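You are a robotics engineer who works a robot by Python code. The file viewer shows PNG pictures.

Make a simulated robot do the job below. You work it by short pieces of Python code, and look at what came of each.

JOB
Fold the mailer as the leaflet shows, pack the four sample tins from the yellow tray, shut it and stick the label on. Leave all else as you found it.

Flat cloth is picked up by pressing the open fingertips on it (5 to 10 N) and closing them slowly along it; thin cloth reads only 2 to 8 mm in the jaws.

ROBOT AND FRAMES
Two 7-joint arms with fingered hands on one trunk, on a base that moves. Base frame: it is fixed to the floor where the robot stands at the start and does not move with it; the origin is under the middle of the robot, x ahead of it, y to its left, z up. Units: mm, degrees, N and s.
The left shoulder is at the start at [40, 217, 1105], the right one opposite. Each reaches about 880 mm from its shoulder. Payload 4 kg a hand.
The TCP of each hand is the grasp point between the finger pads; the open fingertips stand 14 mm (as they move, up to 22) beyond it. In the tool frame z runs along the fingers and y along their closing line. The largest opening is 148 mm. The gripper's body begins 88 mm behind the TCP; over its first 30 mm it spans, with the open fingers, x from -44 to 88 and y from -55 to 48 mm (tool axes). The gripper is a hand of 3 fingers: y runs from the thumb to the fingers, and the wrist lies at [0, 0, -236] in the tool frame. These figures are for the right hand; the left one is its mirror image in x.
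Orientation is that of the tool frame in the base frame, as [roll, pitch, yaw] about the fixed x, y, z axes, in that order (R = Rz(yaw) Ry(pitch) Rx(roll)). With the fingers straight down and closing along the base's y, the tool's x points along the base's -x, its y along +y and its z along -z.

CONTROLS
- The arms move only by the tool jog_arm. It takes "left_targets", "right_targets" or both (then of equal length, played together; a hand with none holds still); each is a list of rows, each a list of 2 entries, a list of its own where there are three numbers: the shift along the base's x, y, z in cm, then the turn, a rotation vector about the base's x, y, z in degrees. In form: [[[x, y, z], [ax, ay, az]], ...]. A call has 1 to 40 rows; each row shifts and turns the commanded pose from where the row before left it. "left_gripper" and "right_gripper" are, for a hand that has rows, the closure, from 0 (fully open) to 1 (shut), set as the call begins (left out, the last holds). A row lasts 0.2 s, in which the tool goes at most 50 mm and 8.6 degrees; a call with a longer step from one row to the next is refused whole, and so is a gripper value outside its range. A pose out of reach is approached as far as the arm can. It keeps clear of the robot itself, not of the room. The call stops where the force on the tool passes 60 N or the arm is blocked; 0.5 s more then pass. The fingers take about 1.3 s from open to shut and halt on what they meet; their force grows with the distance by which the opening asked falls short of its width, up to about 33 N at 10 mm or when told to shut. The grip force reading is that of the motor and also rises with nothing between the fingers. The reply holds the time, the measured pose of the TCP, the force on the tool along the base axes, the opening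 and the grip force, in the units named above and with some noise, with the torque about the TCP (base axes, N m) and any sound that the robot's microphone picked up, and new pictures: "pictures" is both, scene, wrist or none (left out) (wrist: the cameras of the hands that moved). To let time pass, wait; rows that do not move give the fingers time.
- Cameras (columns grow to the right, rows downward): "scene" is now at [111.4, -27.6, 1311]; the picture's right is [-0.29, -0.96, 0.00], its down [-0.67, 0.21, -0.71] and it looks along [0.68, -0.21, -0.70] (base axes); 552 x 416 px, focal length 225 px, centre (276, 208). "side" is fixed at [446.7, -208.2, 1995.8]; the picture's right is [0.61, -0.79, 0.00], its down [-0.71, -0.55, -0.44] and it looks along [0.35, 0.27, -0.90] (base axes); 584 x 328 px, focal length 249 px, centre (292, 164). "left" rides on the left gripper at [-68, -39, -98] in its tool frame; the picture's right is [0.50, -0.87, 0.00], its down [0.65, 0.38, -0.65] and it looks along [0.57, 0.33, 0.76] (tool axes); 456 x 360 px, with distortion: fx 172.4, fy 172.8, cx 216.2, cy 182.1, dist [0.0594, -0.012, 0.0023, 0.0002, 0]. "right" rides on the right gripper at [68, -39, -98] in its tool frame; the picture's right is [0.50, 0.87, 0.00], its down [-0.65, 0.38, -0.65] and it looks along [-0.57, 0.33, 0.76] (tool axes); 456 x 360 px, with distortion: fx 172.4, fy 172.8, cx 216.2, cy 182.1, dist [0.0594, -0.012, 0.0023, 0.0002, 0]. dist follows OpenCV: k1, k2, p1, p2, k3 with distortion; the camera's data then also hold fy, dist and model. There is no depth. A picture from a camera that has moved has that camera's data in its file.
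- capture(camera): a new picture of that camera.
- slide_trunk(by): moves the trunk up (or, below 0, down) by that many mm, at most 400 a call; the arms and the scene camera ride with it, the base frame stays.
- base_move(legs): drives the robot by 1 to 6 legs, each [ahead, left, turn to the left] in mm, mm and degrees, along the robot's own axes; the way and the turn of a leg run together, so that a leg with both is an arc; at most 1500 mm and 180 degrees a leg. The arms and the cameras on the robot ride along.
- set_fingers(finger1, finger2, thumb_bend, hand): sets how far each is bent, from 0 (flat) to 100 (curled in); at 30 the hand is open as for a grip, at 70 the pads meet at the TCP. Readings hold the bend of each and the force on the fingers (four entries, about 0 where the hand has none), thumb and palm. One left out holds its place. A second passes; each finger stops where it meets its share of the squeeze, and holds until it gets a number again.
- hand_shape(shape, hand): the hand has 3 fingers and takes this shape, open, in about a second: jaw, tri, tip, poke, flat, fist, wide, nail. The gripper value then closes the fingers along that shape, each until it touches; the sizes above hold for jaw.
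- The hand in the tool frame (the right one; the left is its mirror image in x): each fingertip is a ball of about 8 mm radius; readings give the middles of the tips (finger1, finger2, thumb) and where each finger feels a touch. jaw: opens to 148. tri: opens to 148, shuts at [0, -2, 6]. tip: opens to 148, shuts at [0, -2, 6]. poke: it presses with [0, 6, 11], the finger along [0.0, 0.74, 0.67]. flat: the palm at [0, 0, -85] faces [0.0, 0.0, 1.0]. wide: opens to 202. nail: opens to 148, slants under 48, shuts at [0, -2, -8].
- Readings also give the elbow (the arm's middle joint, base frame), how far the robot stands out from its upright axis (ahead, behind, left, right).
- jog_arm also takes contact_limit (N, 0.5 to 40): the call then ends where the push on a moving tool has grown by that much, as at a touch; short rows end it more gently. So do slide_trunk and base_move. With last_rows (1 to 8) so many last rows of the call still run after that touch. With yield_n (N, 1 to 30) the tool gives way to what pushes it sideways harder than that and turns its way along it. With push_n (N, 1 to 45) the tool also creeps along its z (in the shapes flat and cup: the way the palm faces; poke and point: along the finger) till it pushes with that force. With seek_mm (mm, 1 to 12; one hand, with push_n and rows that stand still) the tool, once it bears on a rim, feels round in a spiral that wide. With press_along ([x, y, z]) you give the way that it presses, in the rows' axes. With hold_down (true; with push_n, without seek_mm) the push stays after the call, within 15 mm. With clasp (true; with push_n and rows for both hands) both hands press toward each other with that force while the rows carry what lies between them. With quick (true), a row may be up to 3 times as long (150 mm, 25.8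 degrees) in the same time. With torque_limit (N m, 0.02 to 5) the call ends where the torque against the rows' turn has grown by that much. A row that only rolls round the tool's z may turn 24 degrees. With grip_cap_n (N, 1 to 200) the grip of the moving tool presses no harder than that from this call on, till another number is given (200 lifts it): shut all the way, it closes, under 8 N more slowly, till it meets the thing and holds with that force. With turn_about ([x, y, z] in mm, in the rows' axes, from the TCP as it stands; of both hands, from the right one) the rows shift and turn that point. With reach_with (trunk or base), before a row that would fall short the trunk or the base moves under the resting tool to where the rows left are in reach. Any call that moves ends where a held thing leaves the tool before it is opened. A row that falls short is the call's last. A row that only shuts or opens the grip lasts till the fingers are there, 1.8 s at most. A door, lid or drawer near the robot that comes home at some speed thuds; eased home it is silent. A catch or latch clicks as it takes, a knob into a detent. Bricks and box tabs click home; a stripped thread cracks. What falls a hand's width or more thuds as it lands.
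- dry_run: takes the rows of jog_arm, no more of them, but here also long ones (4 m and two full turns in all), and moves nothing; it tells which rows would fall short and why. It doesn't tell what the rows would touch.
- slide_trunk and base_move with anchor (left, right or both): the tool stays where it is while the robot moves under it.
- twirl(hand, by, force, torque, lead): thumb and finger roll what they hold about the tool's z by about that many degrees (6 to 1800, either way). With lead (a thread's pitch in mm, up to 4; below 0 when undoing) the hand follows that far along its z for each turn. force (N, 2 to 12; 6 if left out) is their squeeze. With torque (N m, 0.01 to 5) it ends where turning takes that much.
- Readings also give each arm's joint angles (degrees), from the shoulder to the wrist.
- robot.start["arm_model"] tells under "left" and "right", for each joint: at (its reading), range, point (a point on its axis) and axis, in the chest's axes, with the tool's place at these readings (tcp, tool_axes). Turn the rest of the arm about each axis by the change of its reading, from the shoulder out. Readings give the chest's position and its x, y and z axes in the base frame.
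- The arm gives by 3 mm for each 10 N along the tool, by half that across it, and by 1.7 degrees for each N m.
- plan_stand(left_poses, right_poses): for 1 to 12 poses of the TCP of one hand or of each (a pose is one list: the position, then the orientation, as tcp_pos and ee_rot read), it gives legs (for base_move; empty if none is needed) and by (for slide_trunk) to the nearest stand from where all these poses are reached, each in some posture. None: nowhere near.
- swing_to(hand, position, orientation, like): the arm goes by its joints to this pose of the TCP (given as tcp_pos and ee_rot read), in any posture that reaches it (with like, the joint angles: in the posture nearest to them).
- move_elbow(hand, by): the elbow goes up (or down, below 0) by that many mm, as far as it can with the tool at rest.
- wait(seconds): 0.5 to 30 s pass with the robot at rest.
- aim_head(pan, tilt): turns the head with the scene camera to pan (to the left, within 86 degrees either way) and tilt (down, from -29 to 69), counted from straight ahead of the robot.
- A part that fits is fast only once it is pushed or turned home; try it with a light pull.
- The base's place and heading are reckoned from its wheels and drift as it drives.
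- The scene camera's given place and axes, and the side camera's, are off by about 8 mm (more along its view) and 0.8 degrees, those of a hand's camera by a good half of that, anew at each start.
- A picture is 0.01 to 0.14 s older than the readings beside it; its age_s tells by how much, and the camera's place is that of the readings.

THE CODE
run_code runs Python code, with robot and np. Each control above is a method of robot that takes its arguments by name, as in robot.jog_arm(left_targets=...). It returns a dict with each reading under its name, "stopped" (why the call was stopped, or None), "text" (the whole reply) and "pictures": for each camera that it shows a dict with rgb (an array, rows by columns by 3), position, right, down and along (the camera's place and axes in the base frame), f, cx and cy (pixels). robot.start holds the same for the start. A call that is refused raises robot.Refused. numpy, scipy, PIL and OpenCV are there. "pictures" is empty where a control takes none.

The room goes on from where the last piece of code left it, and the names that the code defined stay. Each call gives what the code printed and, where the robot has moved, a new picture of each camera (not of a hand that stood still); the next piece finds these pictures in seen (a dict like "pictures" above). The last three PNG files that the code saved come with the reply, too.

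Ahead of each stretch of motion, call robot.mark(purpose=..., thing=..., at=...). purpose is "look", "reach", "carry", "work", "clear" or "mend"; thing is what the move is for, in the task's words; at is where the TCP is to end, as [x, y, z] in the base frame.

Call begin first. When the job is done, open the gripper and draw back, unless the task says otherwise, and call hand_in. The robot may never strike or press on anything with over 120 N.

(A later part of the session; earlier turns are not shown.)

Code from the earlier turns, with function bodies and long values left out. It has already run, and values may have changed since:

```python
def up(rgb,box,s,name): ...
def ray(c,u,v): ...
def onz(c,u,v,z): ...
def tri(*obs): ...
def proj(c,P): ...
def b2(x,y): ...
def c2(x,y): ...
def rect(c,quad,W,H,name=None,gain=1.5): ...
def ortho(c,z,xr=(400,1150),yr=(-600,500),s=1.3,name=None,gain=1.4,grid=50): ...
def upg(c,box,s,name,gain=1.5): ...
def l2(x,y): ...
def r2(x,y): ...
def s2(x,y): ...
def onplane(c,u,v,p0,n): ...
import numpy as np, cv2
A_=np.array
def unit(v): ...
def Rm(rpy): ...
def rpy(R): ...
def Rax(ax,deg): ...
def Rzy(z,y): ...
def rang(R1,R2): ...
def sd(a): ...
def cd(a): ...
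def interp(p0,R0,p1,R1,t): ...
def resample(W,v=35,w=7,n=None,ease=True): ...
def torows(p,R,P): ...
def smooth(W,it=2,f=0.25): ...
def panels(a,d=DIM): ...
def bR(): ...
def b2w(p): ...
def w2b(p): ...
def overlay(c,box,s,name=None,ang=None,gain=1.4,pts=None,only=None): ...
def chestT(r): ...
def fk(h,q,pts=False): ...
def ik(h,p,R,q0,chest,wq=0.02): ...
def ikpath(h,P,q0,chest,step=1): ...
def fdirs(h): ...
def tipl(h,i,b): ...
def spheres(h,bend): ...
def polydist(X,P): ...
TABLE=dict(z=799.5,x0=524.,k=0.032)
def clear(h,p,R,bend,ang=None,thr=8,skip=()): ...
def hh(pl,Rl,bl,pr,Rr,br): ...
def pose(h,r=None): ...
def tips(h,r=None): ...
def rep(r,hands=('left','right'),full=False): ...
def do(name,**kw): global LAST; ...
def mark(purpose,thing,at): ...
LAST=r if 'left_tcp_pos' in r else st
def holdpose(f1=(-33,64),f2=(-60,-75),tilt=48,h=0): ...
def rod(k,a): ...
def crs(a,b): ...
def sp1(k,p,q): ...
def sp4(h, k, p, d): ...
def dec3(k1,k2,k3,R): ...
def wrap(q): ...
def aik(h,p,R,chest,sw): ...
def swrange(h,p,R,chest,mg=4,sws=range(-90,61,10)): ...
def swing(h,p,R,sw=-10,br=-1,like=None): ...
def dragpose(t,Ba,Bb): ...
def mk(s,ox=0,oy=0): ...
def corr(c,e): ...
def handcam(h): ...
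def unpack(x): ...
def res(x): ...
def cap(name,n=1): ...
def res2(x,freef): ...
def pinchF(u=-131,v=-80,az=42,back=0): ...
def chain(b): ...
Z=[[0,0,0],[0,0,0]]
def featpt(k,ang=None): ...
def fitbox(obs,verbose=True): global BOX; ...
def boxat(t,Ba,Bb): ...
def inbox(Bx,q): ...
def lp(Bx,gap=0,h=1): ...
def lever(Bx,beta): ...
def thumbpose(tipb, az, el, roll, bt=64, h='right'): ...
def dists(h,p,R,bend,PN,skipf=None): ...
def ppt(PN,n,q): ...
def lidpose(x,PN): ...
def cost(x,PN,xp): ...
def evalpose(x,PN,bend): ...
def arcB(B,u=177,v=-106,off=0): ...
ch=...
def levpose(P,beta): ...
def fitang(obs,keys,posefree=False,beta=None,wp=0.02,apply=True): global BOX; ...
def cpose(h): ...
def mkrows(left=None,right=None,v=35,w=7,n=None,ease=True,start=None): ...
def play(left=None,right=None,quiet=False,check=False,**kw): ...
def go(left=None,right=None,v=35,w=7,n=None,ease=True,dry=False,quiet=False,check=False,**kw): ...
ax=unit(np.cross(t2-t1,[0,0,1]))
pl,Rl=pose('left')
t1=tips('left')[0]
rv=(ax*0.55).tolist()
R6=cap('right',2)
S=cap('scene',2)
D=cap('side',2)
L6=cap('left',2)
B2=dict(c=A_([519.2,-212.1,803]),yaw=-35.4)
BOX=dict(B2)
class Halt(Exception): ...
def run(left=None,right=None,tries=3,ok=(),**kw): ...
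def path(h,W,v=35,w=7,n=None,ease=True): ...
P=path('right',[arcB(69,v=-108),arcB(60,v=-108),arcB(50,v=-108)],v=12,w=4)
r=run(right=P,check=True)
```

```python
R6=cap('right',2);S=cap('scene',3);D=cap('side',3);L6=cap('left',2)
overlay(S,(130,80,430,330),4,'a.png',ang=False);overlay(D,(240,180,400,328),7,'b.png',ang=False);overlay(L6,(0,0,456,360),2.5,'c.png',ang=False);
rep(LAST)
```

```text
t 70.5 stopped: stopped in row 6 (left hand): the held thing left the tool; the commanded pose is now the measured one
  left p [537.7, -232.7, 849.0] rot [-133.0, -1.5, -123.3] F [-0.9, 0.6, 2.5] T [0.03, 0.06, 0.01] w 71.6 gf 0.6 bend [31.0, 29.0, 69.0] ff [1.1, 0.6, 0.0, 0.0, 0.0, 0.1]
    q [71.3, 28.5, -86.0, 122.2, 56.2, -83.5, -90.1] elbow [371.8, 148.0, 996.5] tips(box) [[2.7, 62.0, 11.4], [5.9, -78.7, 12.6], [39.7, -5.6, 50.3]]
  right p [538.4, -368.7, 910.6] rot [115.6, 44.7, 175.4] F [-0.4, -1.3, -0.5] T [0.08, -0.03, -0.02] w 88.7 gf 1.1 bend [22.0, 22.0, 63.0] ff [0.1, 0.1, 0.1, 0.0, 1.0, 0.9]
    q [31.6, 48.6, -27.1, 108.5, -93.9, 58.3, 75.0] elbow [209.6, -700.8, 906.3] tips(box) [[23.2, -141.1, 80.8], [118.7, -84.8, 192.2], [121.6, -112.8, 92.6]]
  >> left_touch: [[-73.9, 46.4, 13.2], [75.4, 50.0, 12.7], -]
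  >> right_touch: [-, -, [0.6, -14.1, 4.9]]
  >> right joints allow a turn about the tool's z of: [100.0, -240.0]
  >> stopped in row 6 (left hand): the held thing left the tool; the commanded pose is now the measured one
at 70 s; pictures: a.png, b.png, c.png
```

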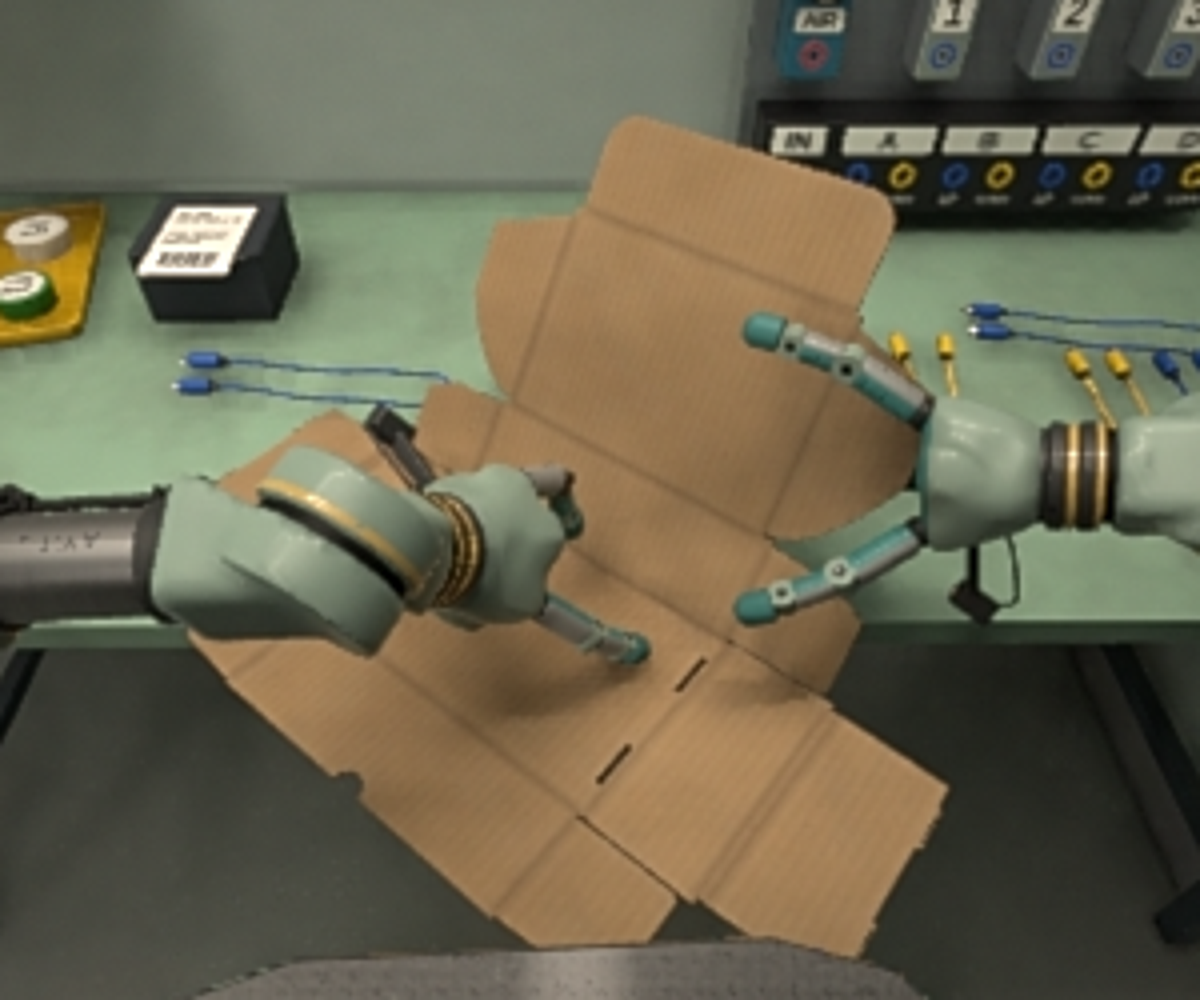

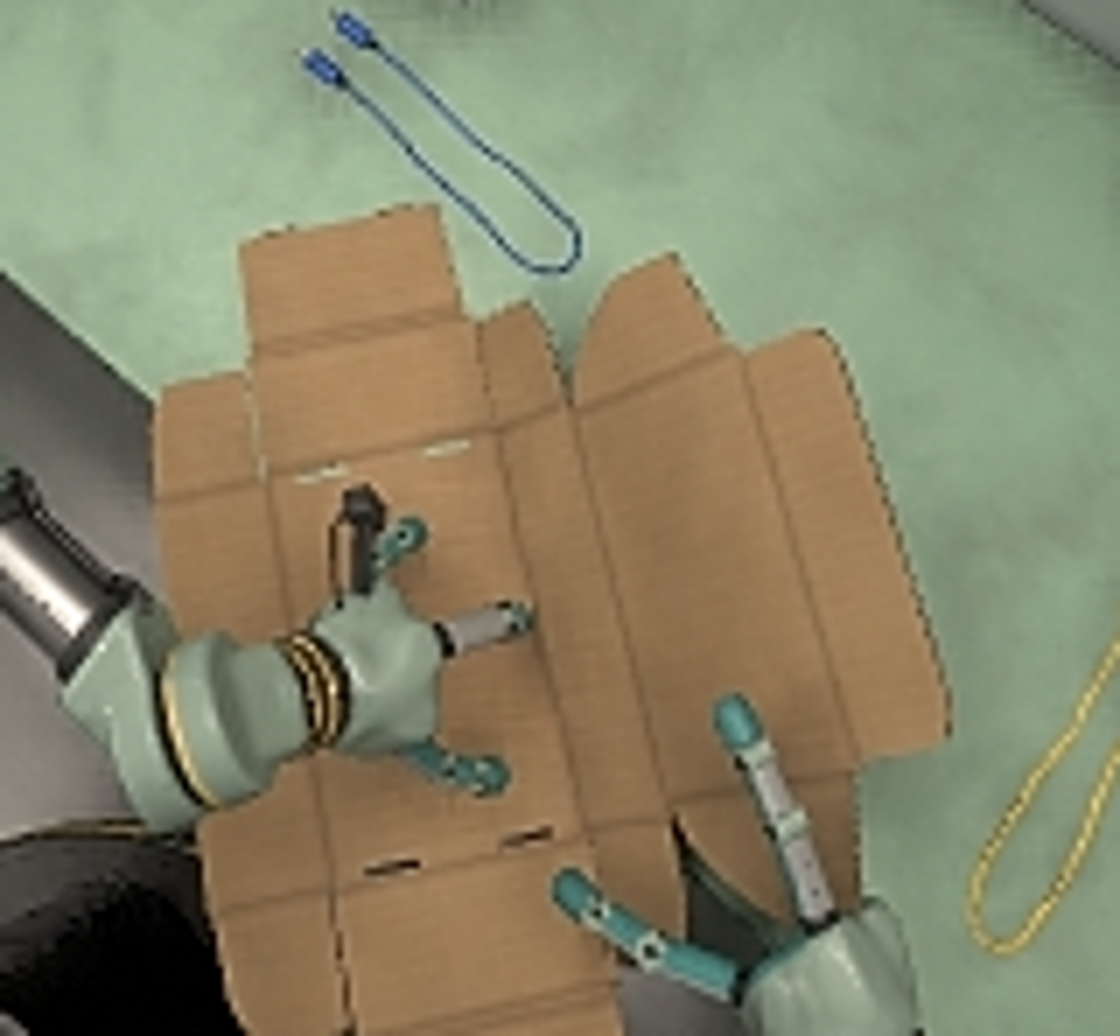

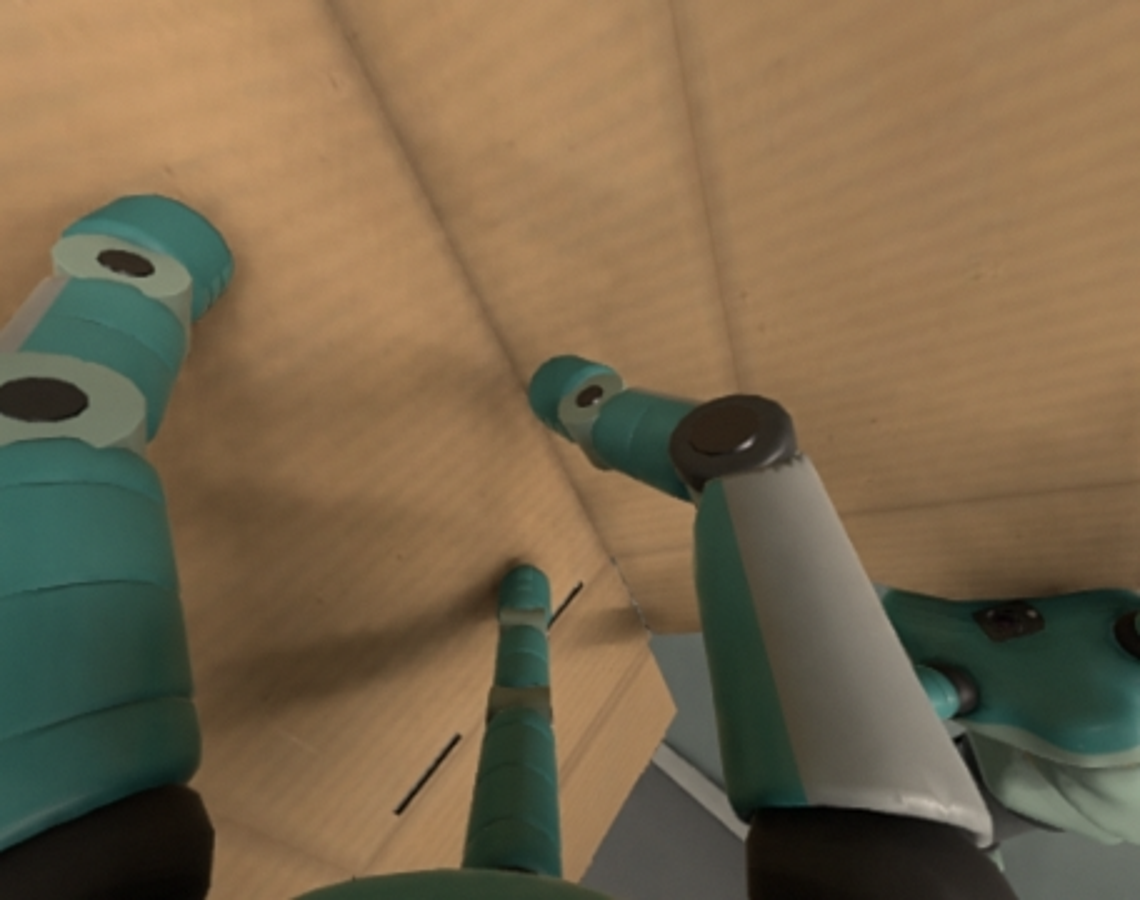

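```python
B2=dict(c=A_([519.,-205,803]),yaw=-43);BOX=dict(B2);ANG={'B':55}
x=fitang([(D,mk(7,240,180),dict(I_FL=(241,243),I_BL=(438,203),Df_L=(674,254),Lf_L=(743,350),Lf_R=(858,766),So_BL=(468,445),Si_BL=(427,453),So_FL=(295,480),Si_FL=(344,470),So_FR=(367,873),Si_FR=(419,863),Si_BR=(503,842),So_BR=(552,832),E_FL=(160,388),E_BL=(527,300),Lh_L=(571,405),Lh_R=(675,815))),
 (S,mk(4,130,80),dict(Df_L=(497,222),Lf_L=(585,208),Lf_R=(860,309),I_BR=(948,788),I_FR=(862,957),C_FR=(580,817),So_FR=(601,782),So_BR=(704,659),N=(354,778),Lh_R=(768,538),Lh_L=(510,402),C_BR=(729,641))),
 (L6,mk(2.5),dict(So_FR=(397,812),Si_FR=(459,736),So_BR=(581,584),C_BR=(613,561),I_BR=(677,709)))],['B','lid'],posefree=True,beta=0)
print(BOX)
print(w2b(tips('left')),w2b(tips('right')))
print([round(t[0]-TABLE['x0']-TABLE['k']*t[1]) for t in tips('left')])
print(clear('right',*pose('right'),(22,22,62)))
```

```text
{'B': 55.5, 'lid': 1.4} dpose [-13.5   2.    1.3  -1.7] rms 1.66
{'c': array([ 505.6, -203. ,  803.2]), 'yaw': np.float64(-41.71742065218), 'R': array([[ 0.7,  0.7,  0. ],
       [-0.7,  0.7, -0. ],
       [-0. , -0. ,  1. ]])}
[[ 11.8  63.9  12.7]
 [ 30.5 -75.6  11.7]
 [ 55.1   0.1  51.4]] [[  53.  -136.9   79.2]
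 [ 139.2  -72.6  193.9]
 [ 147.4  -98.3   94. ]]
[44, -31, 38]
{'lid:f2.2': 1.3, 'lid:tip2': -0.9, 'DR:palm': 1.5, 'DR:f2.2': 5.0, 'DR:body-120': -0.9}
at 70 s; pictures: none, as the robot has not moved
```

```python
B2=dict(c=A_([505.6,-203,803]),yaw=-41.7);BOX=dict(B2);CMD={}
def run(left=None,right=None,tries=6,ok=(),**kw):
    L,Rr_=left,right
    for k in range(tries):
        r=play(L,Rr_,**kw)
        if r is None: raise Halt('not in reach')
        s=r['stopped']
        if s is None: return r
        if 'held thing left' in s:
            n=len(L or Rr_);i=int(s.split('row ')[1].split(' ')[0])
            def dist(j): return sum(np.linalg.norm(P[j][0]-pose(h)[0])/5+rang(P[j][1],pose(h)[1]) for h,P in (('left',L),('right',Rr_)) if P)
            j=min(range(max(0,i-3),min(i,n)),key=dist)
            if j==n-1 and dist(j)<0.8: return r
            j=min(j+1,n-1)
            def cont(h,P):
                if not P: return P
                return resample([pose(h),P[j]],45,8,2 if dist(j)>6 else 1,False)+P[j+1:]
            L,Rr_=cont('left',L),cont('right',Rr_);kw.pop('check',None);continue
        if any(o in s for o in ok): return r
        raise Halt(s)
    raise Halt('too many stops')
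pr,Rr=pose('right');n_=bR()@A_([-sd(52),0,cd(52)])
tg=(pr-24*n_,Rr);print(clear('right',*tg,(22,22,62),{'B':48}),clear('right',*tg,(22,22,62),{'B':54}))
mark('mend','mailer back wall',tg[0])
r=run(right=path('right',[tg],v=8))
S=cap('scene',3);D=cap('side',3);R6=cap('right',2);ANG={'B':48}
overlay(S,(130,80,430,330),4,'a.png');overlay(D,(240,180,400,328),7,'b.png');overlay(R6,(0,0,456,360),2.5,'c.png');
```

```text
{'DR:palm': -0.1, 'DR:body-120': -3.7} {'DR:f1.0': -7.7, 'DR:palm': -10.0, 'DR:body-120': -0.5}
t 71.5 stopped: stopped in row 4 (left hand): the held thing left the tool; the commanded pose is now the measured one
  right p [542.8, -372.5, 906.0] rot [115.6, 44.7, 175.5] F [1.0, -1.6, -0.3] T [0.06, -0.01, -0.04] w 88.6 gf 0.6 bend [22.0, 22.0, 63.0] ff [0.0, 0.0, 0.0, 0.0, 0.5, 0.8]
    q [31.6, 48.4, -27.2, 107.0, -92.9, 58.7, 72.9] elbow [210.4, -701.2, 902.4] tips(box) [[60.6, -135.5, 76.2], [149.3, -68.9, 187.6], [154.5, -96.7, 88.5]]
  >> left_touch: [[-73.8, 46.9, 12.9], [75.7, 50.5, 11.7], -]
  >> right_touch: [-, -, [-0.3, -13.0, 5.3]]
  >> right joints allow a turn about the tool's z of: [100.0, -240.0]
  >> stopped in row 4 (left hand): the held thing left the tool; the commanded pose is now the measured one
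t 72.3 stopped: stopped in row 2 (right hand): the held thing left the tool; the commanded pose is now the measured one
  right p [548.1, -377.2, 899.6] rot [115.6, 44.5, 175.5] F [0.7, -0.8, -0.1] T [0.04, 0.01, 0.0] w 88.5 gf 0.8 bend [22.0, 22.0, 63.0] ff [0.1, 0.1, 0.0, 0.1, 0.0, 1.0]
    q [31.6, 48.2, -27.3, 105.1, -91.8, 59.2, 70.4] elbow [213.0, -698.9, 903.3] tips(box) [[67.6, -135.5, 70.1], [156.6, -68.7, 181.1], [161.5, -96.7, 82.1]]
  >> left_touch: [[-73.7, 47.3, 13.5], [75.0, 49.2, 12.1], -]
  >> right joints allow a turn about the tool's z of: [100.0, -240.0]
  >> stopped in row 2 (right hand): the held thing left the tool; the commanded pose is now the measured one
t 73.2 stopped: stopped in row 1 (left hand): the held thing left the tool; the commanded pose is now the measured one
  right p [551.8, -379.1, 897.5] rot [115.7, 44.5, 175.5] F [-0.6, -0.2, 0.0] T [0.06, 0.0, -0.01] w 88.5 gf 0.3 bend [22.0, 22.0, 63.0] ff [0.0, 0.0, 0.0, 0.0, 0.0, 0.7]
    q [31.6, 48.1, -27.3, 104.1, -91.2, 59.5, 69.2] elbow [210.9, -696.3, 900.9] tips(box) [[71.6, -134.4, 67.9], [160.6, -67.5, 178.9], [165.6, -95.7, 80.0]]
  >> left_touch: [[-74.1, 47.0, 12.8], [75.0, 50.7, 12.0], -]
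  >> right joints allow a turn about the tool's z of: [100.0, -240.0]
  >> stopped in row 1 (left hand): the held thing left the tool; the commanded pose is now the measured one
at 73 s; pictures: scene, right, side, a.png, b.png, c.png
```

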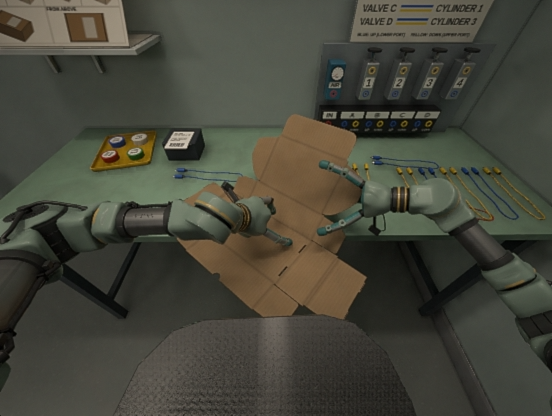

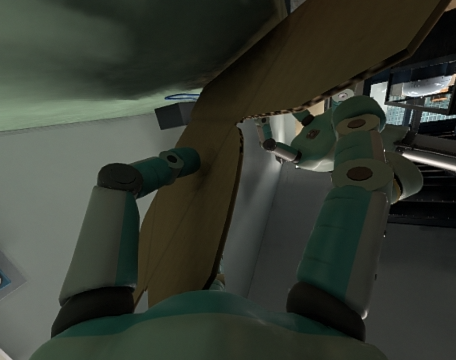

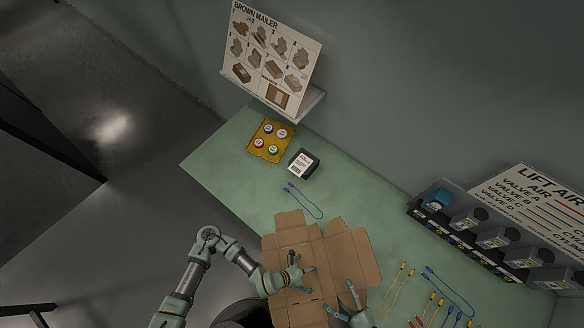

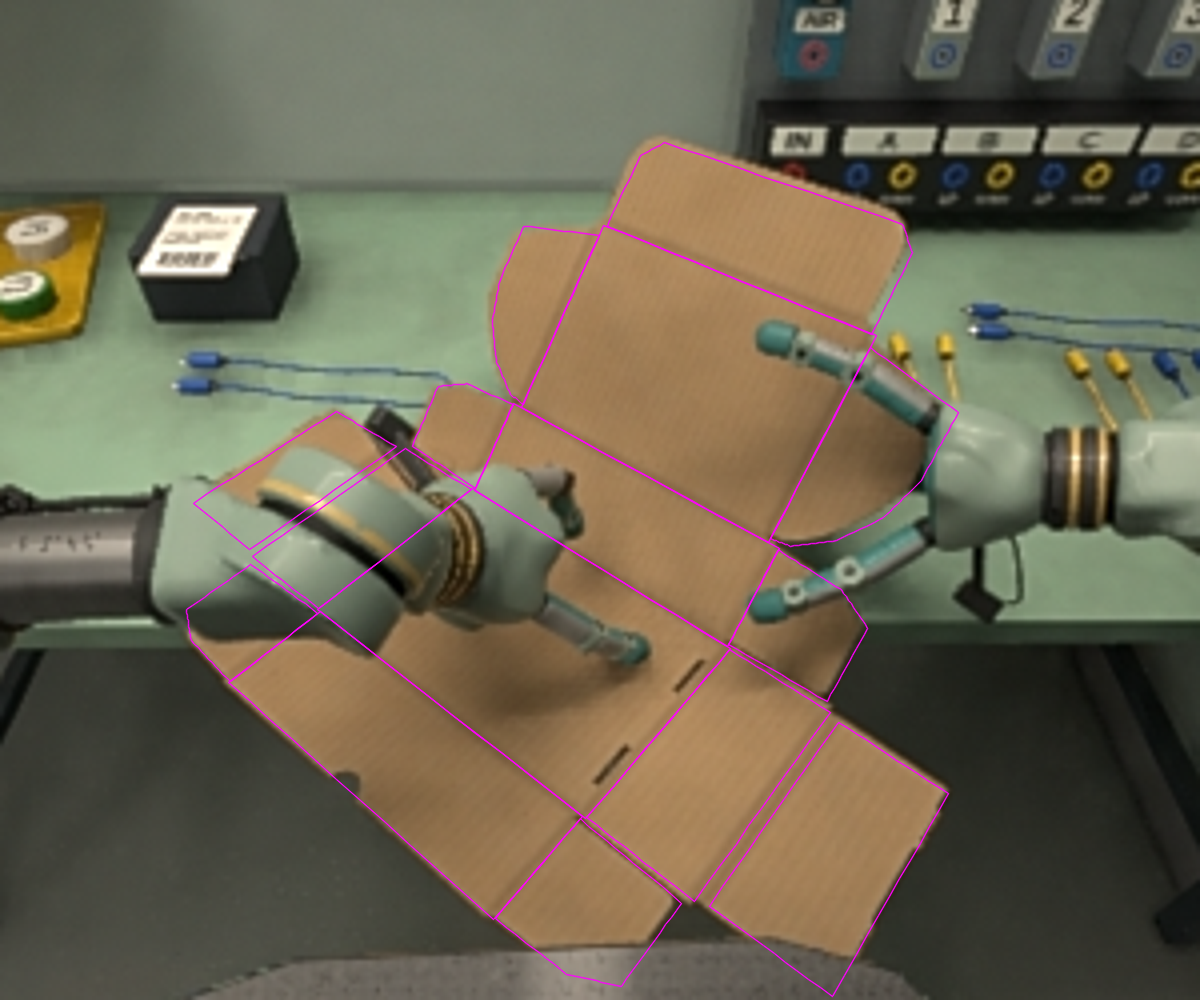

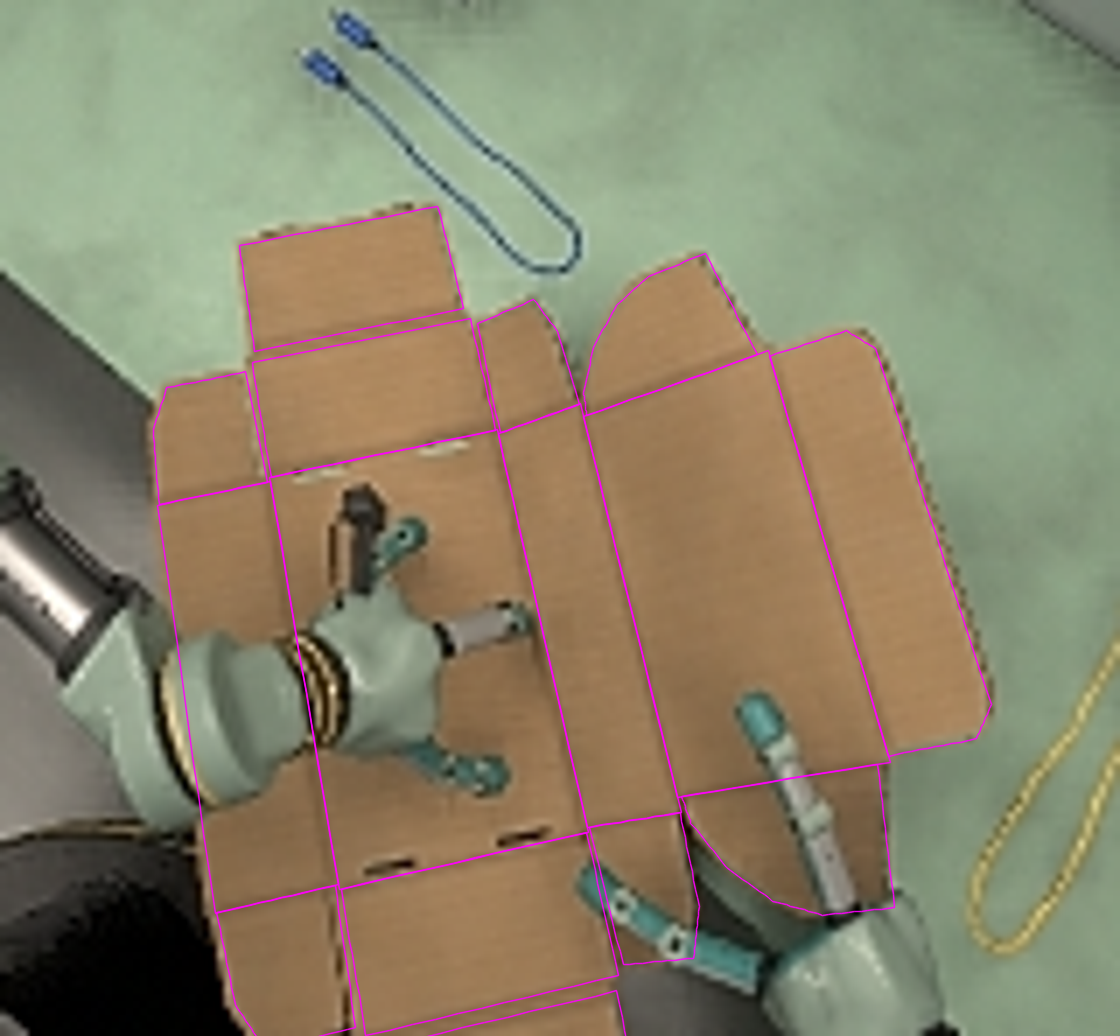

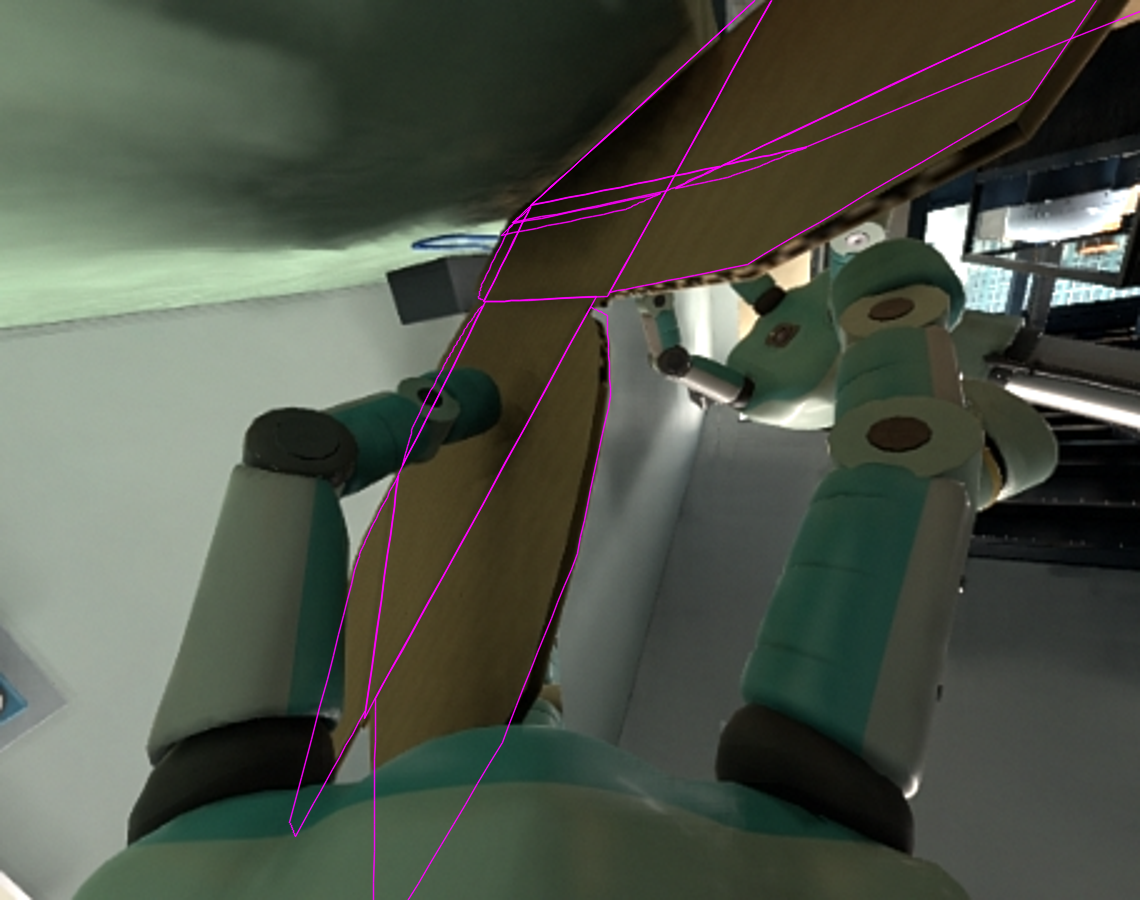

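```python
ANG={'B':49}
def frame(Bx):
    global BOX,B2
    BOX=dict(Bx);B2=dict(Bx)
Bc=dict(c=A_([505.6,-203,803]),yaw=-41.7);frame(Bc)
PIV=b2w([14,80,0]);Bt=dict(c=PIV-Rax([0,0,1],-2.5)@A_([14,80,0]),yaw=-2.5);print(PIV,Bt)
pr,Rr=pose('right');v_=bR()@A_([0,1.,0])
frame(Bt);WAIT=arcB(46,v=-228);frame(Bc)
out=(pr-120*v_+[0,0,4],Rr)
WR=smooth([(pr,Rr),(pr-40*v_,Rr),out,(out[0]*.35+WAIT[0]*.65+[0,-25,0],WAIT[1]),WAIT])[1:]
PR=path('right',WR,v=25)
for q in PR: print(q[0],clear('right',*q,(22,22,62),thr=10))
print(robot.dry_run(right_targets=torows(pr,Rr,PR))['text'])
ST=holdpose(f1=(14,80),f2=(65,-52),h=2.0)
def about(P,c,deg): Q=Rax([0,0,1],deg);return c+Q@(P[0]-c),Q@P[1]
PL=[ST]+[about(ST,PIV,a) for a in np.linspace(4,39.2,9)]
print(robot.dry_run(left_targets=torows(*pose('left'),PL))['text'])
print(clear('left',*ST,(30,30,68)))
for a in (0,15,25,33,39.2,44):
    Bx=dict(c=PIV+Rax([0,0,1],a)@(Bc['c']-PIV),yaw=Bc['yaw']+a);frame(Bx);print(a,clear('right',*WAIT,(22,22,62),thr=25),swrange('left',*about(ST,PIV,a),ch)[20:])
frame(Bc)
```

```text
[ 569.3 -152.6  803. ] {'c': array([ 551.8, -231.9,  803. ]), 'yaw': -2.5}
[ 544.  -387.9  897.5] {'lid:tip2': 8.8, 'DR:palm': 6.4, 'DR:tip2': 10.0, 'DR:body-120': 6.7}
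[ 528.4 -405.4  897.7] {'DR:tip2': 8.7}
[ 512.8 -422.9  898.5] {'DR:tip2': 8.1}
[ 497.2 -440.3  899.6] {'DR:tip2': 9.2}
[ 492.3 -461.   900.2] {}
[ 511.2 -473.8  899.3] {}
[ 533.6 -480.5  898.2] {}
[ 556.6 -484.9  896.9] {}
[ 579.8 -487.6  895.7] {}
[ 603.2 -488.6  894.4] {}
[ 626.4 -486.7  893.2] {}
[ 649.2 -481.6  891.9] {}
[ 671.5 -474.2  890.7] {}
[ 682.6 -470.6  890.1] {}
right hand would fall short: row 11, 12, 13, 14 (row 11: the arm is stretched; short by 4.0 mm and 0.0 degrees; no clear posture reaches the last pose from here; it does with the base 100.0 mm ahead and 0.0 to the left and the trunk moved by -150.0; it does with the tool turned by [-5.0, -10.0, -28.0] degrees about the base axes; with reach_with the robot looks for a place from which the rows are in reach)
right fingertips at the last pose, as now bent (base frame): [[590.0, -476.0, 885.0], [720.0, -441.0, 967.0], [692.0, -471.0, 872.0]]
every row is in reach
left fingertips at the last pose, as now bent (base frame): [[571.0, -153.0, 814.0], [615.0, -287.0, 812.0], [626.0, -208.0, 852.0]]
{'base:f0.2': 5.4, 'base:tip0': 1.3, 'base:f1.2': 5.4, 'base:tip1': 1.3, 'B:tip1': 6.2, 'table:tip0': 4.0, 'table:tip1': 4.0}
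0 {} - ###############3 [33, 1, -36, 118, 145, 120, -19] [63, 22, -77, 118, 56, -101, -82]
15 {} - ###############3 [45, 7, -54, 111, 140, 126, 7] [65, 16, -79, 111, 60, -116, -63]
25 {} - ###############3 [53, 7, -63, 106, 138, 132, 19] [66, 11, -80, 106, 64, -125, -51]
33 {'DR:f1.2': 15.2, 'DR:tip1': 13.1} - 2############### [61, 7, -71, 100, 141, 136, 30] [74, 9, -88, 100, 72, -126, -38]
39.2 {} - 2############### [62, 4, -72, 96, 137, 141, 30] [74, 7, -88, 96, 75, -131, -32]
44 {} - 2############### [68, 4, -80, 92, 146, 140, 41] [75, 5, -88, 92, 78, -134, -27]
at 73 s; pictures: scene, side
```

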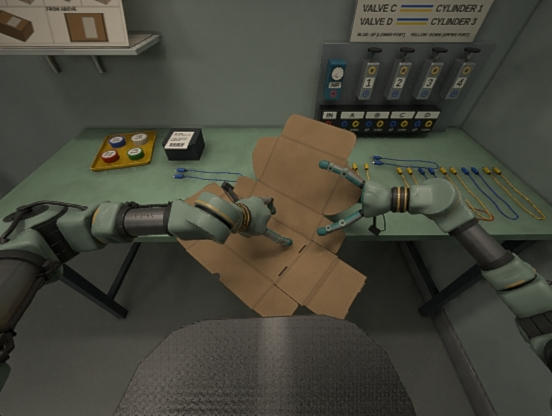

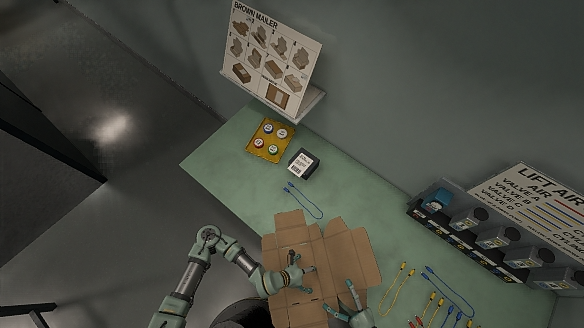

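```python
Bt=dict(c=PIV-Rax([0,0,1],-20)@A_([14,80,0]),yaw=-20.);frame(Bt)
for tilt in (48,56,62,68,74):
    ST=holdpose(f1=(14,80),f2=(65,-52),tilt=tilt,h=2.0)
    print(tilt,swrange('left',*ST,ch)[20:],swrange('left',*about(ST,PIV,17.5),ch)[20:38],swrange('left',*about(ST,PIV,-21.7),ch)[20:38])
    for B in (112,118,124): print('   ',B,clear('left',*ST,(30,30,68),{'B':B},thr=8,skip=('base',)),hh(*ST,(30,30,68),*arcB(B),(22,22,62)))
frame(Bc)
```

```text
48 - ###############3 [53, 8, -63, 108, 141, 130, 18] [66, 13, -79, 108, 63, -123, -55] - 2############### - ###############3
    112 {'B:f1.1': 8.0, 'B:f1.2': -0.7, 'B:tip1': -2.4, 'B:f2.2': 7.0, 'B:tip2': 7.2, 'lid:f2.0': -9.8, 'lid:palm': -6.6, 'lid:body-120': 5.6, 'lid:cam': 7.5, 'table:tip0': 4.0, 'table:tip1': 4.0} (56, 'f1.0', 'tip2')
    118 {'B:f1.1': 3.2, 'B:f1.2': -2.8, 'B:tip1': -3.8, 'lid:palm': -19.5, 'lid:f2.0': 2.8, 'lid:body-120': -10.6, 'lid:body-150': 2.4, 'lid:body-180': 3.3, 'lid:body-210': 6.9, 'lid:cam': -10.3, 'tuck:body-180': 4.4, 'tuck:body-210': 4.3, 'tuck:body-240': 3.2, 'table:tip0': 4.0, 'table:tip1': 4.0} (51, 'f1.0', 'tip2')
    124 {'B:f1.0': 3.6, 'B:f1.1': -1.7, 'B:f1.2': -4.9, 'B:tip1': -5.4, 'lid:f1.0': 0.7, 'lid:f1.1': 1.6, 'lid:palm': -6.5, 'lid:body-120': -27.1, 'lid:body-150': -17.1, 'lid:body-180': -19.0, 'lid:body-210': -13.9, 'lid:body-240': 0.7, 'lid:cam': -11.7, 'tuck:body-150': 4.0, 'tuck:body-180': -18.2, 'tuck:body-210': -21.0, 'tuck:body-240': -25.0, 'table:tip0': 4.0, 'table:tip1': 4.0} (46, 'body-210', 'tip1')
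56 - ###############3 [43, 6, -57, 111, 128, 125, 13] [63, 13, -82, 111, 53, -124, -52] - 2############### - ###############3
    112 {'B:f1.2': 0.1, 'B:tip1': -2.3, 'B:f2.1': 6.2, 'B:f2.2': 1.9, 'B:tip2': 3.9, 'lid:f2.0': -9.3, 'lid:f2.1': 1.6, 'lid:f2.2': 1.4, 'table:f0.2': 7.5, 'table:tip0': 4.0, 'table:f1.2': 7.5, 'table:tip1': 4.0} (59, 'f1.0', 'tip2')
    118 {'B:f1.1': 7.3, 'B:f1.2': -2.0, 'B:tip1': -3.8, 'lid:f2.0': -9.1, 'lid:palm': -5.6, 'lid:body-120': 6.9, 'lid:cam': 7.6, 'table:f0.2': 7.5, 'table:tip0': 4.0, 'table:f1.2': 7.5, 'table:tip1': 4.0} (54, 'f1.0', 'tip2')
    124 {'B:f1.1': 2.5, 'B:f1.2': -4.1, 'B:tip1': -5.4, 'lid:f2.0': 2.4, 'lid:palm': -20.2, 'lid:body-120': -9.4, 'lid:body-150': 4.4, 'lid:body-180': 6.3, 'lid:cam': -10.9, 'tuck:body-180': 7.2, 'tuck:body-240': 8.0, 'table:f0.2': 7.5, 'table:tip0': 4.0, 'table:f1.2': 7.5, 'table:tip1': 4.0} (49, 'f1.0', 'tip2')
62 - ###############3 [47, 10, -68, 113, 127, 123, 24] [61, 13, -84, 113, 45, -125, -51] - ###############3 - ##############33
    112 {'B:f1.2': 0.6, 'B:tip1': -2.3, 'B:f2.1': 6.1, 'B:f2.2': -2.8, 'B:tip2': 0.8, 'lid:f2.0': -7.5, 'lid:f2.1': -4.9, 'lid:f2.2': -4.1, 'table:f0.2': 6.9, 'table:tip0': 4.0, 'table:f1.2': 6.9, 'table:tip1': 4.0} (63, 'f1.0', 'tip2')
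    118 {'B:f1.2': -1.4, 'B:tip1': -3.8, 'B:f2.2': 4.9, 'B:tip2': 6.8, 'lid:f2.0': -9.5, 'lid:f2.1': 4.7, 'lid:f2.2': 4.4, 'lid:palm': 7.3, 'table:f0.2': 6.9, 'table:tip0': 4.0, 'table:f1.2': 6.9, 'table:tip1': 4.0} (57, 'f1.0', 'tip2')
    124 {'B:f1.1': 5.6, 'B:f1.2': -3.5, 'B:tip1': -5.3, 'lid:f2.0': -9.4, 'lid:palm': -9.0, 'lid:body-120': 3.7, 'lid:cam': 2.7, 'table:f0.2': 6.9, 'table:tip0': 4.0, 'table:f1.2': 6.9, 'table:tip1': 4.0} (51, 'f1.0', 'tip2')
68 - ###############3 [52, 12, -78, 113, 124, 123, 34] [59, 13, -87, 113, 36, -126, -50] - ###############3 - ##############33
    112 {'B:f1.2': 1.2, 'B:tip1': -2.3, 'B:f2.2': -6.5, 'B:tip2': -2.6, 'lid:f2.0': 2.3, 'lid:f2.1': -8.7, 'lid:f2.2': -9.1, 'lid:tip2': 5.2, 'table:f0.2': 6.4, 'table:tip0': 4.0, 'table:f1.2': 6.4, 'table:tip1': 4.0} (67, 'f1.1', 'tip2')
    118 {'B:f1.2': -0.8, 'B:tip1': -3.8, 'B:f2.2': 0.9, 'B:tip2': 3.8, 'lid:f2.0': -10.6, 'lid:f2.1': -1.8, 'lid:f2.2': -1.0, 'table:f0.2': 6.4, 'table:tip0': 4.0, 'table:f1.2': 6.4, 'table:tip1': 4.0} (61, 'f1.0', 'tip2')
    124 {'B:f1.2': -2.9, 'B:tip1': -5.3, 'lid:f2.0': -8.1, 'lid:f2.2': 7.8, 'lid:palm': 4.0, 'table:f0.2': 6.4, 'table:tip0': 4.0, 'table:f1.2': 6.4, 'table:tip1': 4.0} (54, 'f1.0', 'tip2')
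74 - ###############3 [57, 13, -89, 113, 119, 125, 43] [57, 13, -89, 113, 27, -125, -49] - ###############3 - ##############33
    112 {'B:f1.2': 1.6, 'B:tip1': -2.3, 'B:f2.2': -9.3, 'B:tip2': -6.5, 'lid:f2.1': -1.7, 'lid:f2.2': -7.4, 'lid:tip2': 0.4, 'table:f0.2': 5.8, 'table:tip0': 4.0, 'table:f1.2': 5.8, 'table:tip1': 4.0} (71, 'f1.1', 'tip2')
    118 {'B:f1.2': -0.3, 'B:tip1': -3.8, 'B:f2.2': -3.3, 'B:tip2': 0.3, 'lid:f2.0': -0.8, 'lid:f2.1': -10.0, 'lid:f2.2': -6.9, 'lid:tip2': 4.5, 'table:f0.2': 5.8, 'table:tip0': 4.0, 'table:f1.2': 5.8, 'table:tip1': 4.0} (65, 'f1.1', 'tip2')
    124 {'B:f1.2': -2.4, 'B:tip1': -5.3, 'B:f2.2': 4.4, 'B:tip2': 7.0, 'lid:f2.0': -8.0, 'lid:f2.1': 1.6, 'lid:f2.2': 2.3, 'table:f0.2': 5.8, 'table:tip0': 4.0, 'table:f1.2': 5.8, 'table:tip1': 4.0} (58, 'f1.0', 'tip2')
at 73 s; pictures: none, as the robot has not moved
```

```python
frame(Bc);PIV=b2w([14,160,0]);Bt=dict(c=PIV-Rax([0,0,1],-20)@A_([14,160,0]),yaw=-20.);print(PIV,Bt)
frame(Bt);WAIT=arcB(46,v=-228);frame(Bc)
pr,Rr=pose('right');out=(pr-115*v_+[0,0,4],Rr)
WR=smooth([(pr,Rr),(pr-40*v_,Rr),out,(out[0]*.35+WAIT[0]*.65+[0,-10,0],WAIT[1]),WAIT])[1:]
PR=path('right',WR,v=25);n=len(PR)
pl,Rl=pose('left');ST=holdpose(f1=(14,160),f2=(61,26),h=9)
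Q=Rax(unit(np.cross(tips('left')[1]-tips('left')[0],[0,0,1])),1.5)
PL=[(pl,Rl)]*4+resample([(pl,Rl),(pl+[0,0,9],Rl),ST],25,5,n-4)
for a,b_ in zip(PL,PR): print(clear('left',*a,(30,30,68),thr=5),clear('right',*b_,(22,22,62),thr=6))
for a in (0,10,16,21.7,27):
    Bx=dict(c=PIV+Rax([0,0,1],a)@(Bc['c']-PIV),yaw=Bc['yaw']+a);frame(Bx);print(a,clear('right',*WAIT,(22,22,62),thr=25))
frame(Bc)
mark('mend','mailer',ST[0])
r=run(left=PL,right=PR,check=True)
S=cap('scene',2);D=cap('side',2)
overlay(S,(130,80,430,330),4,'a.png');overlay(D,(240,180,400,328),7,'b.png');
```

```text
[622.5 -92.9 803. ] {'c': array([ 554.6, -238.4,  803. ]), 'yaw': -20.0}
{'base:tip0': 1.1, 'base:tip1': 4.8, 'table:tip0': 3.8} {}
{'base:tip0': 1.1, 'base:tip1': 4.8, 'table:tip0': 3.8} {}
{'base:tip0': 1.1, 'base:tip1': 4.8, 'table:tip0': 3.8} {}
{'base:tip0': 1.1, 'base:tip1': 4.8, 'table:tip0': 3.8} {}
{} {}
{} {}
{} {}
{} {}
{} {}
{} {}
{} {}
0 {}
10 {}
16 {'DR:f1.2': 17.7, 'DR:tip1': 15.4}
21.7 {}
27 {}
t 74.1 stopped: stopped in row 3 (left hand): the held thing left the tool; the commanded pose is now the measured one
  left p [539.1, -231.7, 848.6] rot [-132.9, -1.6, -123.3] F [0.6, 0.1, 0.3] T [0.02, -0.02, 0.0] w 71.3 gf 0.1 bend [31.0, 30.0, 69.0] ff [0.0, 0.0, 0.1, 0.1, 0.0, 0.1]
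    q [71.1, 28.5, -85.9, 122.2, 55.9, -83.3, -90.3] elbow [371.8, 148.0, 996.5] tips(box) [[11.9, 66.3, 9.8], [31.2, -73.7, 12.3], [56.6, 2.7, 50.0]]
  right p [546.1, -384.6, 896.1] rot [115.8, 44.6, 175.6] F [-0.2, 0.2, 0.1] T [-0.02, -0.01, -0.01] w 88.6 gf 0.5 bend [22.0, 22.0, 63.0] ff [0.0, 0.1, 0.0, 0.0, 0.4, 0.0]
    q [31.0, 48.9, -26.9, 104.6, -90.6, 59.4, 69.0] elbow [210.0, -700.6, 903.9] tips(box) [[71.1, -142.3, 66.4], [159.8, -75.4, 177.6], [165.0, -103.6, 78.6]]
  >> right_touch: [-, -, [-1.5, -13.6, 5.0]]
  >> left joints allow a turn about the tool's z of: [140.0, -250.0]
  >> right joints allow a turn about the tool's z of: [100.0, -240.0]
  >> stopped in row 3 (left hand): the held thing left the tool; the commanded pose is now the measured one
t 76.7 stopped: None
  left p [616.7, -169.7, 855.1] rot [-132.0, 0.0, -112.4] F [-0.9, 0.7, 1.1] T [-0.02, -0.02, 0.01] w 71.3 gf 0.0 bend [31.0, 30.0, 69.0] ff [0.0, 0.0, 0.0, 0.0, 0.1, 0.1]
    q [72.8, 32.3, -84.3, 112.7, 55.4, -80.0, -92.2] elbow [368.2, 168.2, 1011.7] tips(box) [[17.0, 158.0, 17.9], [62.4, 24.2, 16.4], [72.7, 102.8, 56.7]]
  right p [606.7, -504.0, 891.5] rot [111.8, 31.3, 177.6] F [-0.8, 0.5, 0.3] T [-0.05, -0.02, -0.02] w 88.5 gf 0.1 bend [22.0, 22.0, 63.0] ff [0.0, 0.0, 0.0, 0.0, 0.0, 0.0]
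    q [49.8, 47.6, -35.1, 62.2, -82.0, 94.1, 38.7] elbow [271.5, -694.5, 955.3] tips(box) [[195.2, -199.1, 83.0], [299.1, -114.9, 165.6], [285.8, -153.1, 70.9]]
  >> left joints allow a turn about the tool's z of: [130.0, -270.0]
  >> right joints allow a turn about the tool's z of: [130.0, -210.0]
   cmd-meas left [ 0.   2.4 -0.6] 0.0
   cmd-meas right [ 0.9 -1.4 -1.4] 0.4
at 77 s; pictures: scene, right, left, side, a.png, b.png
```

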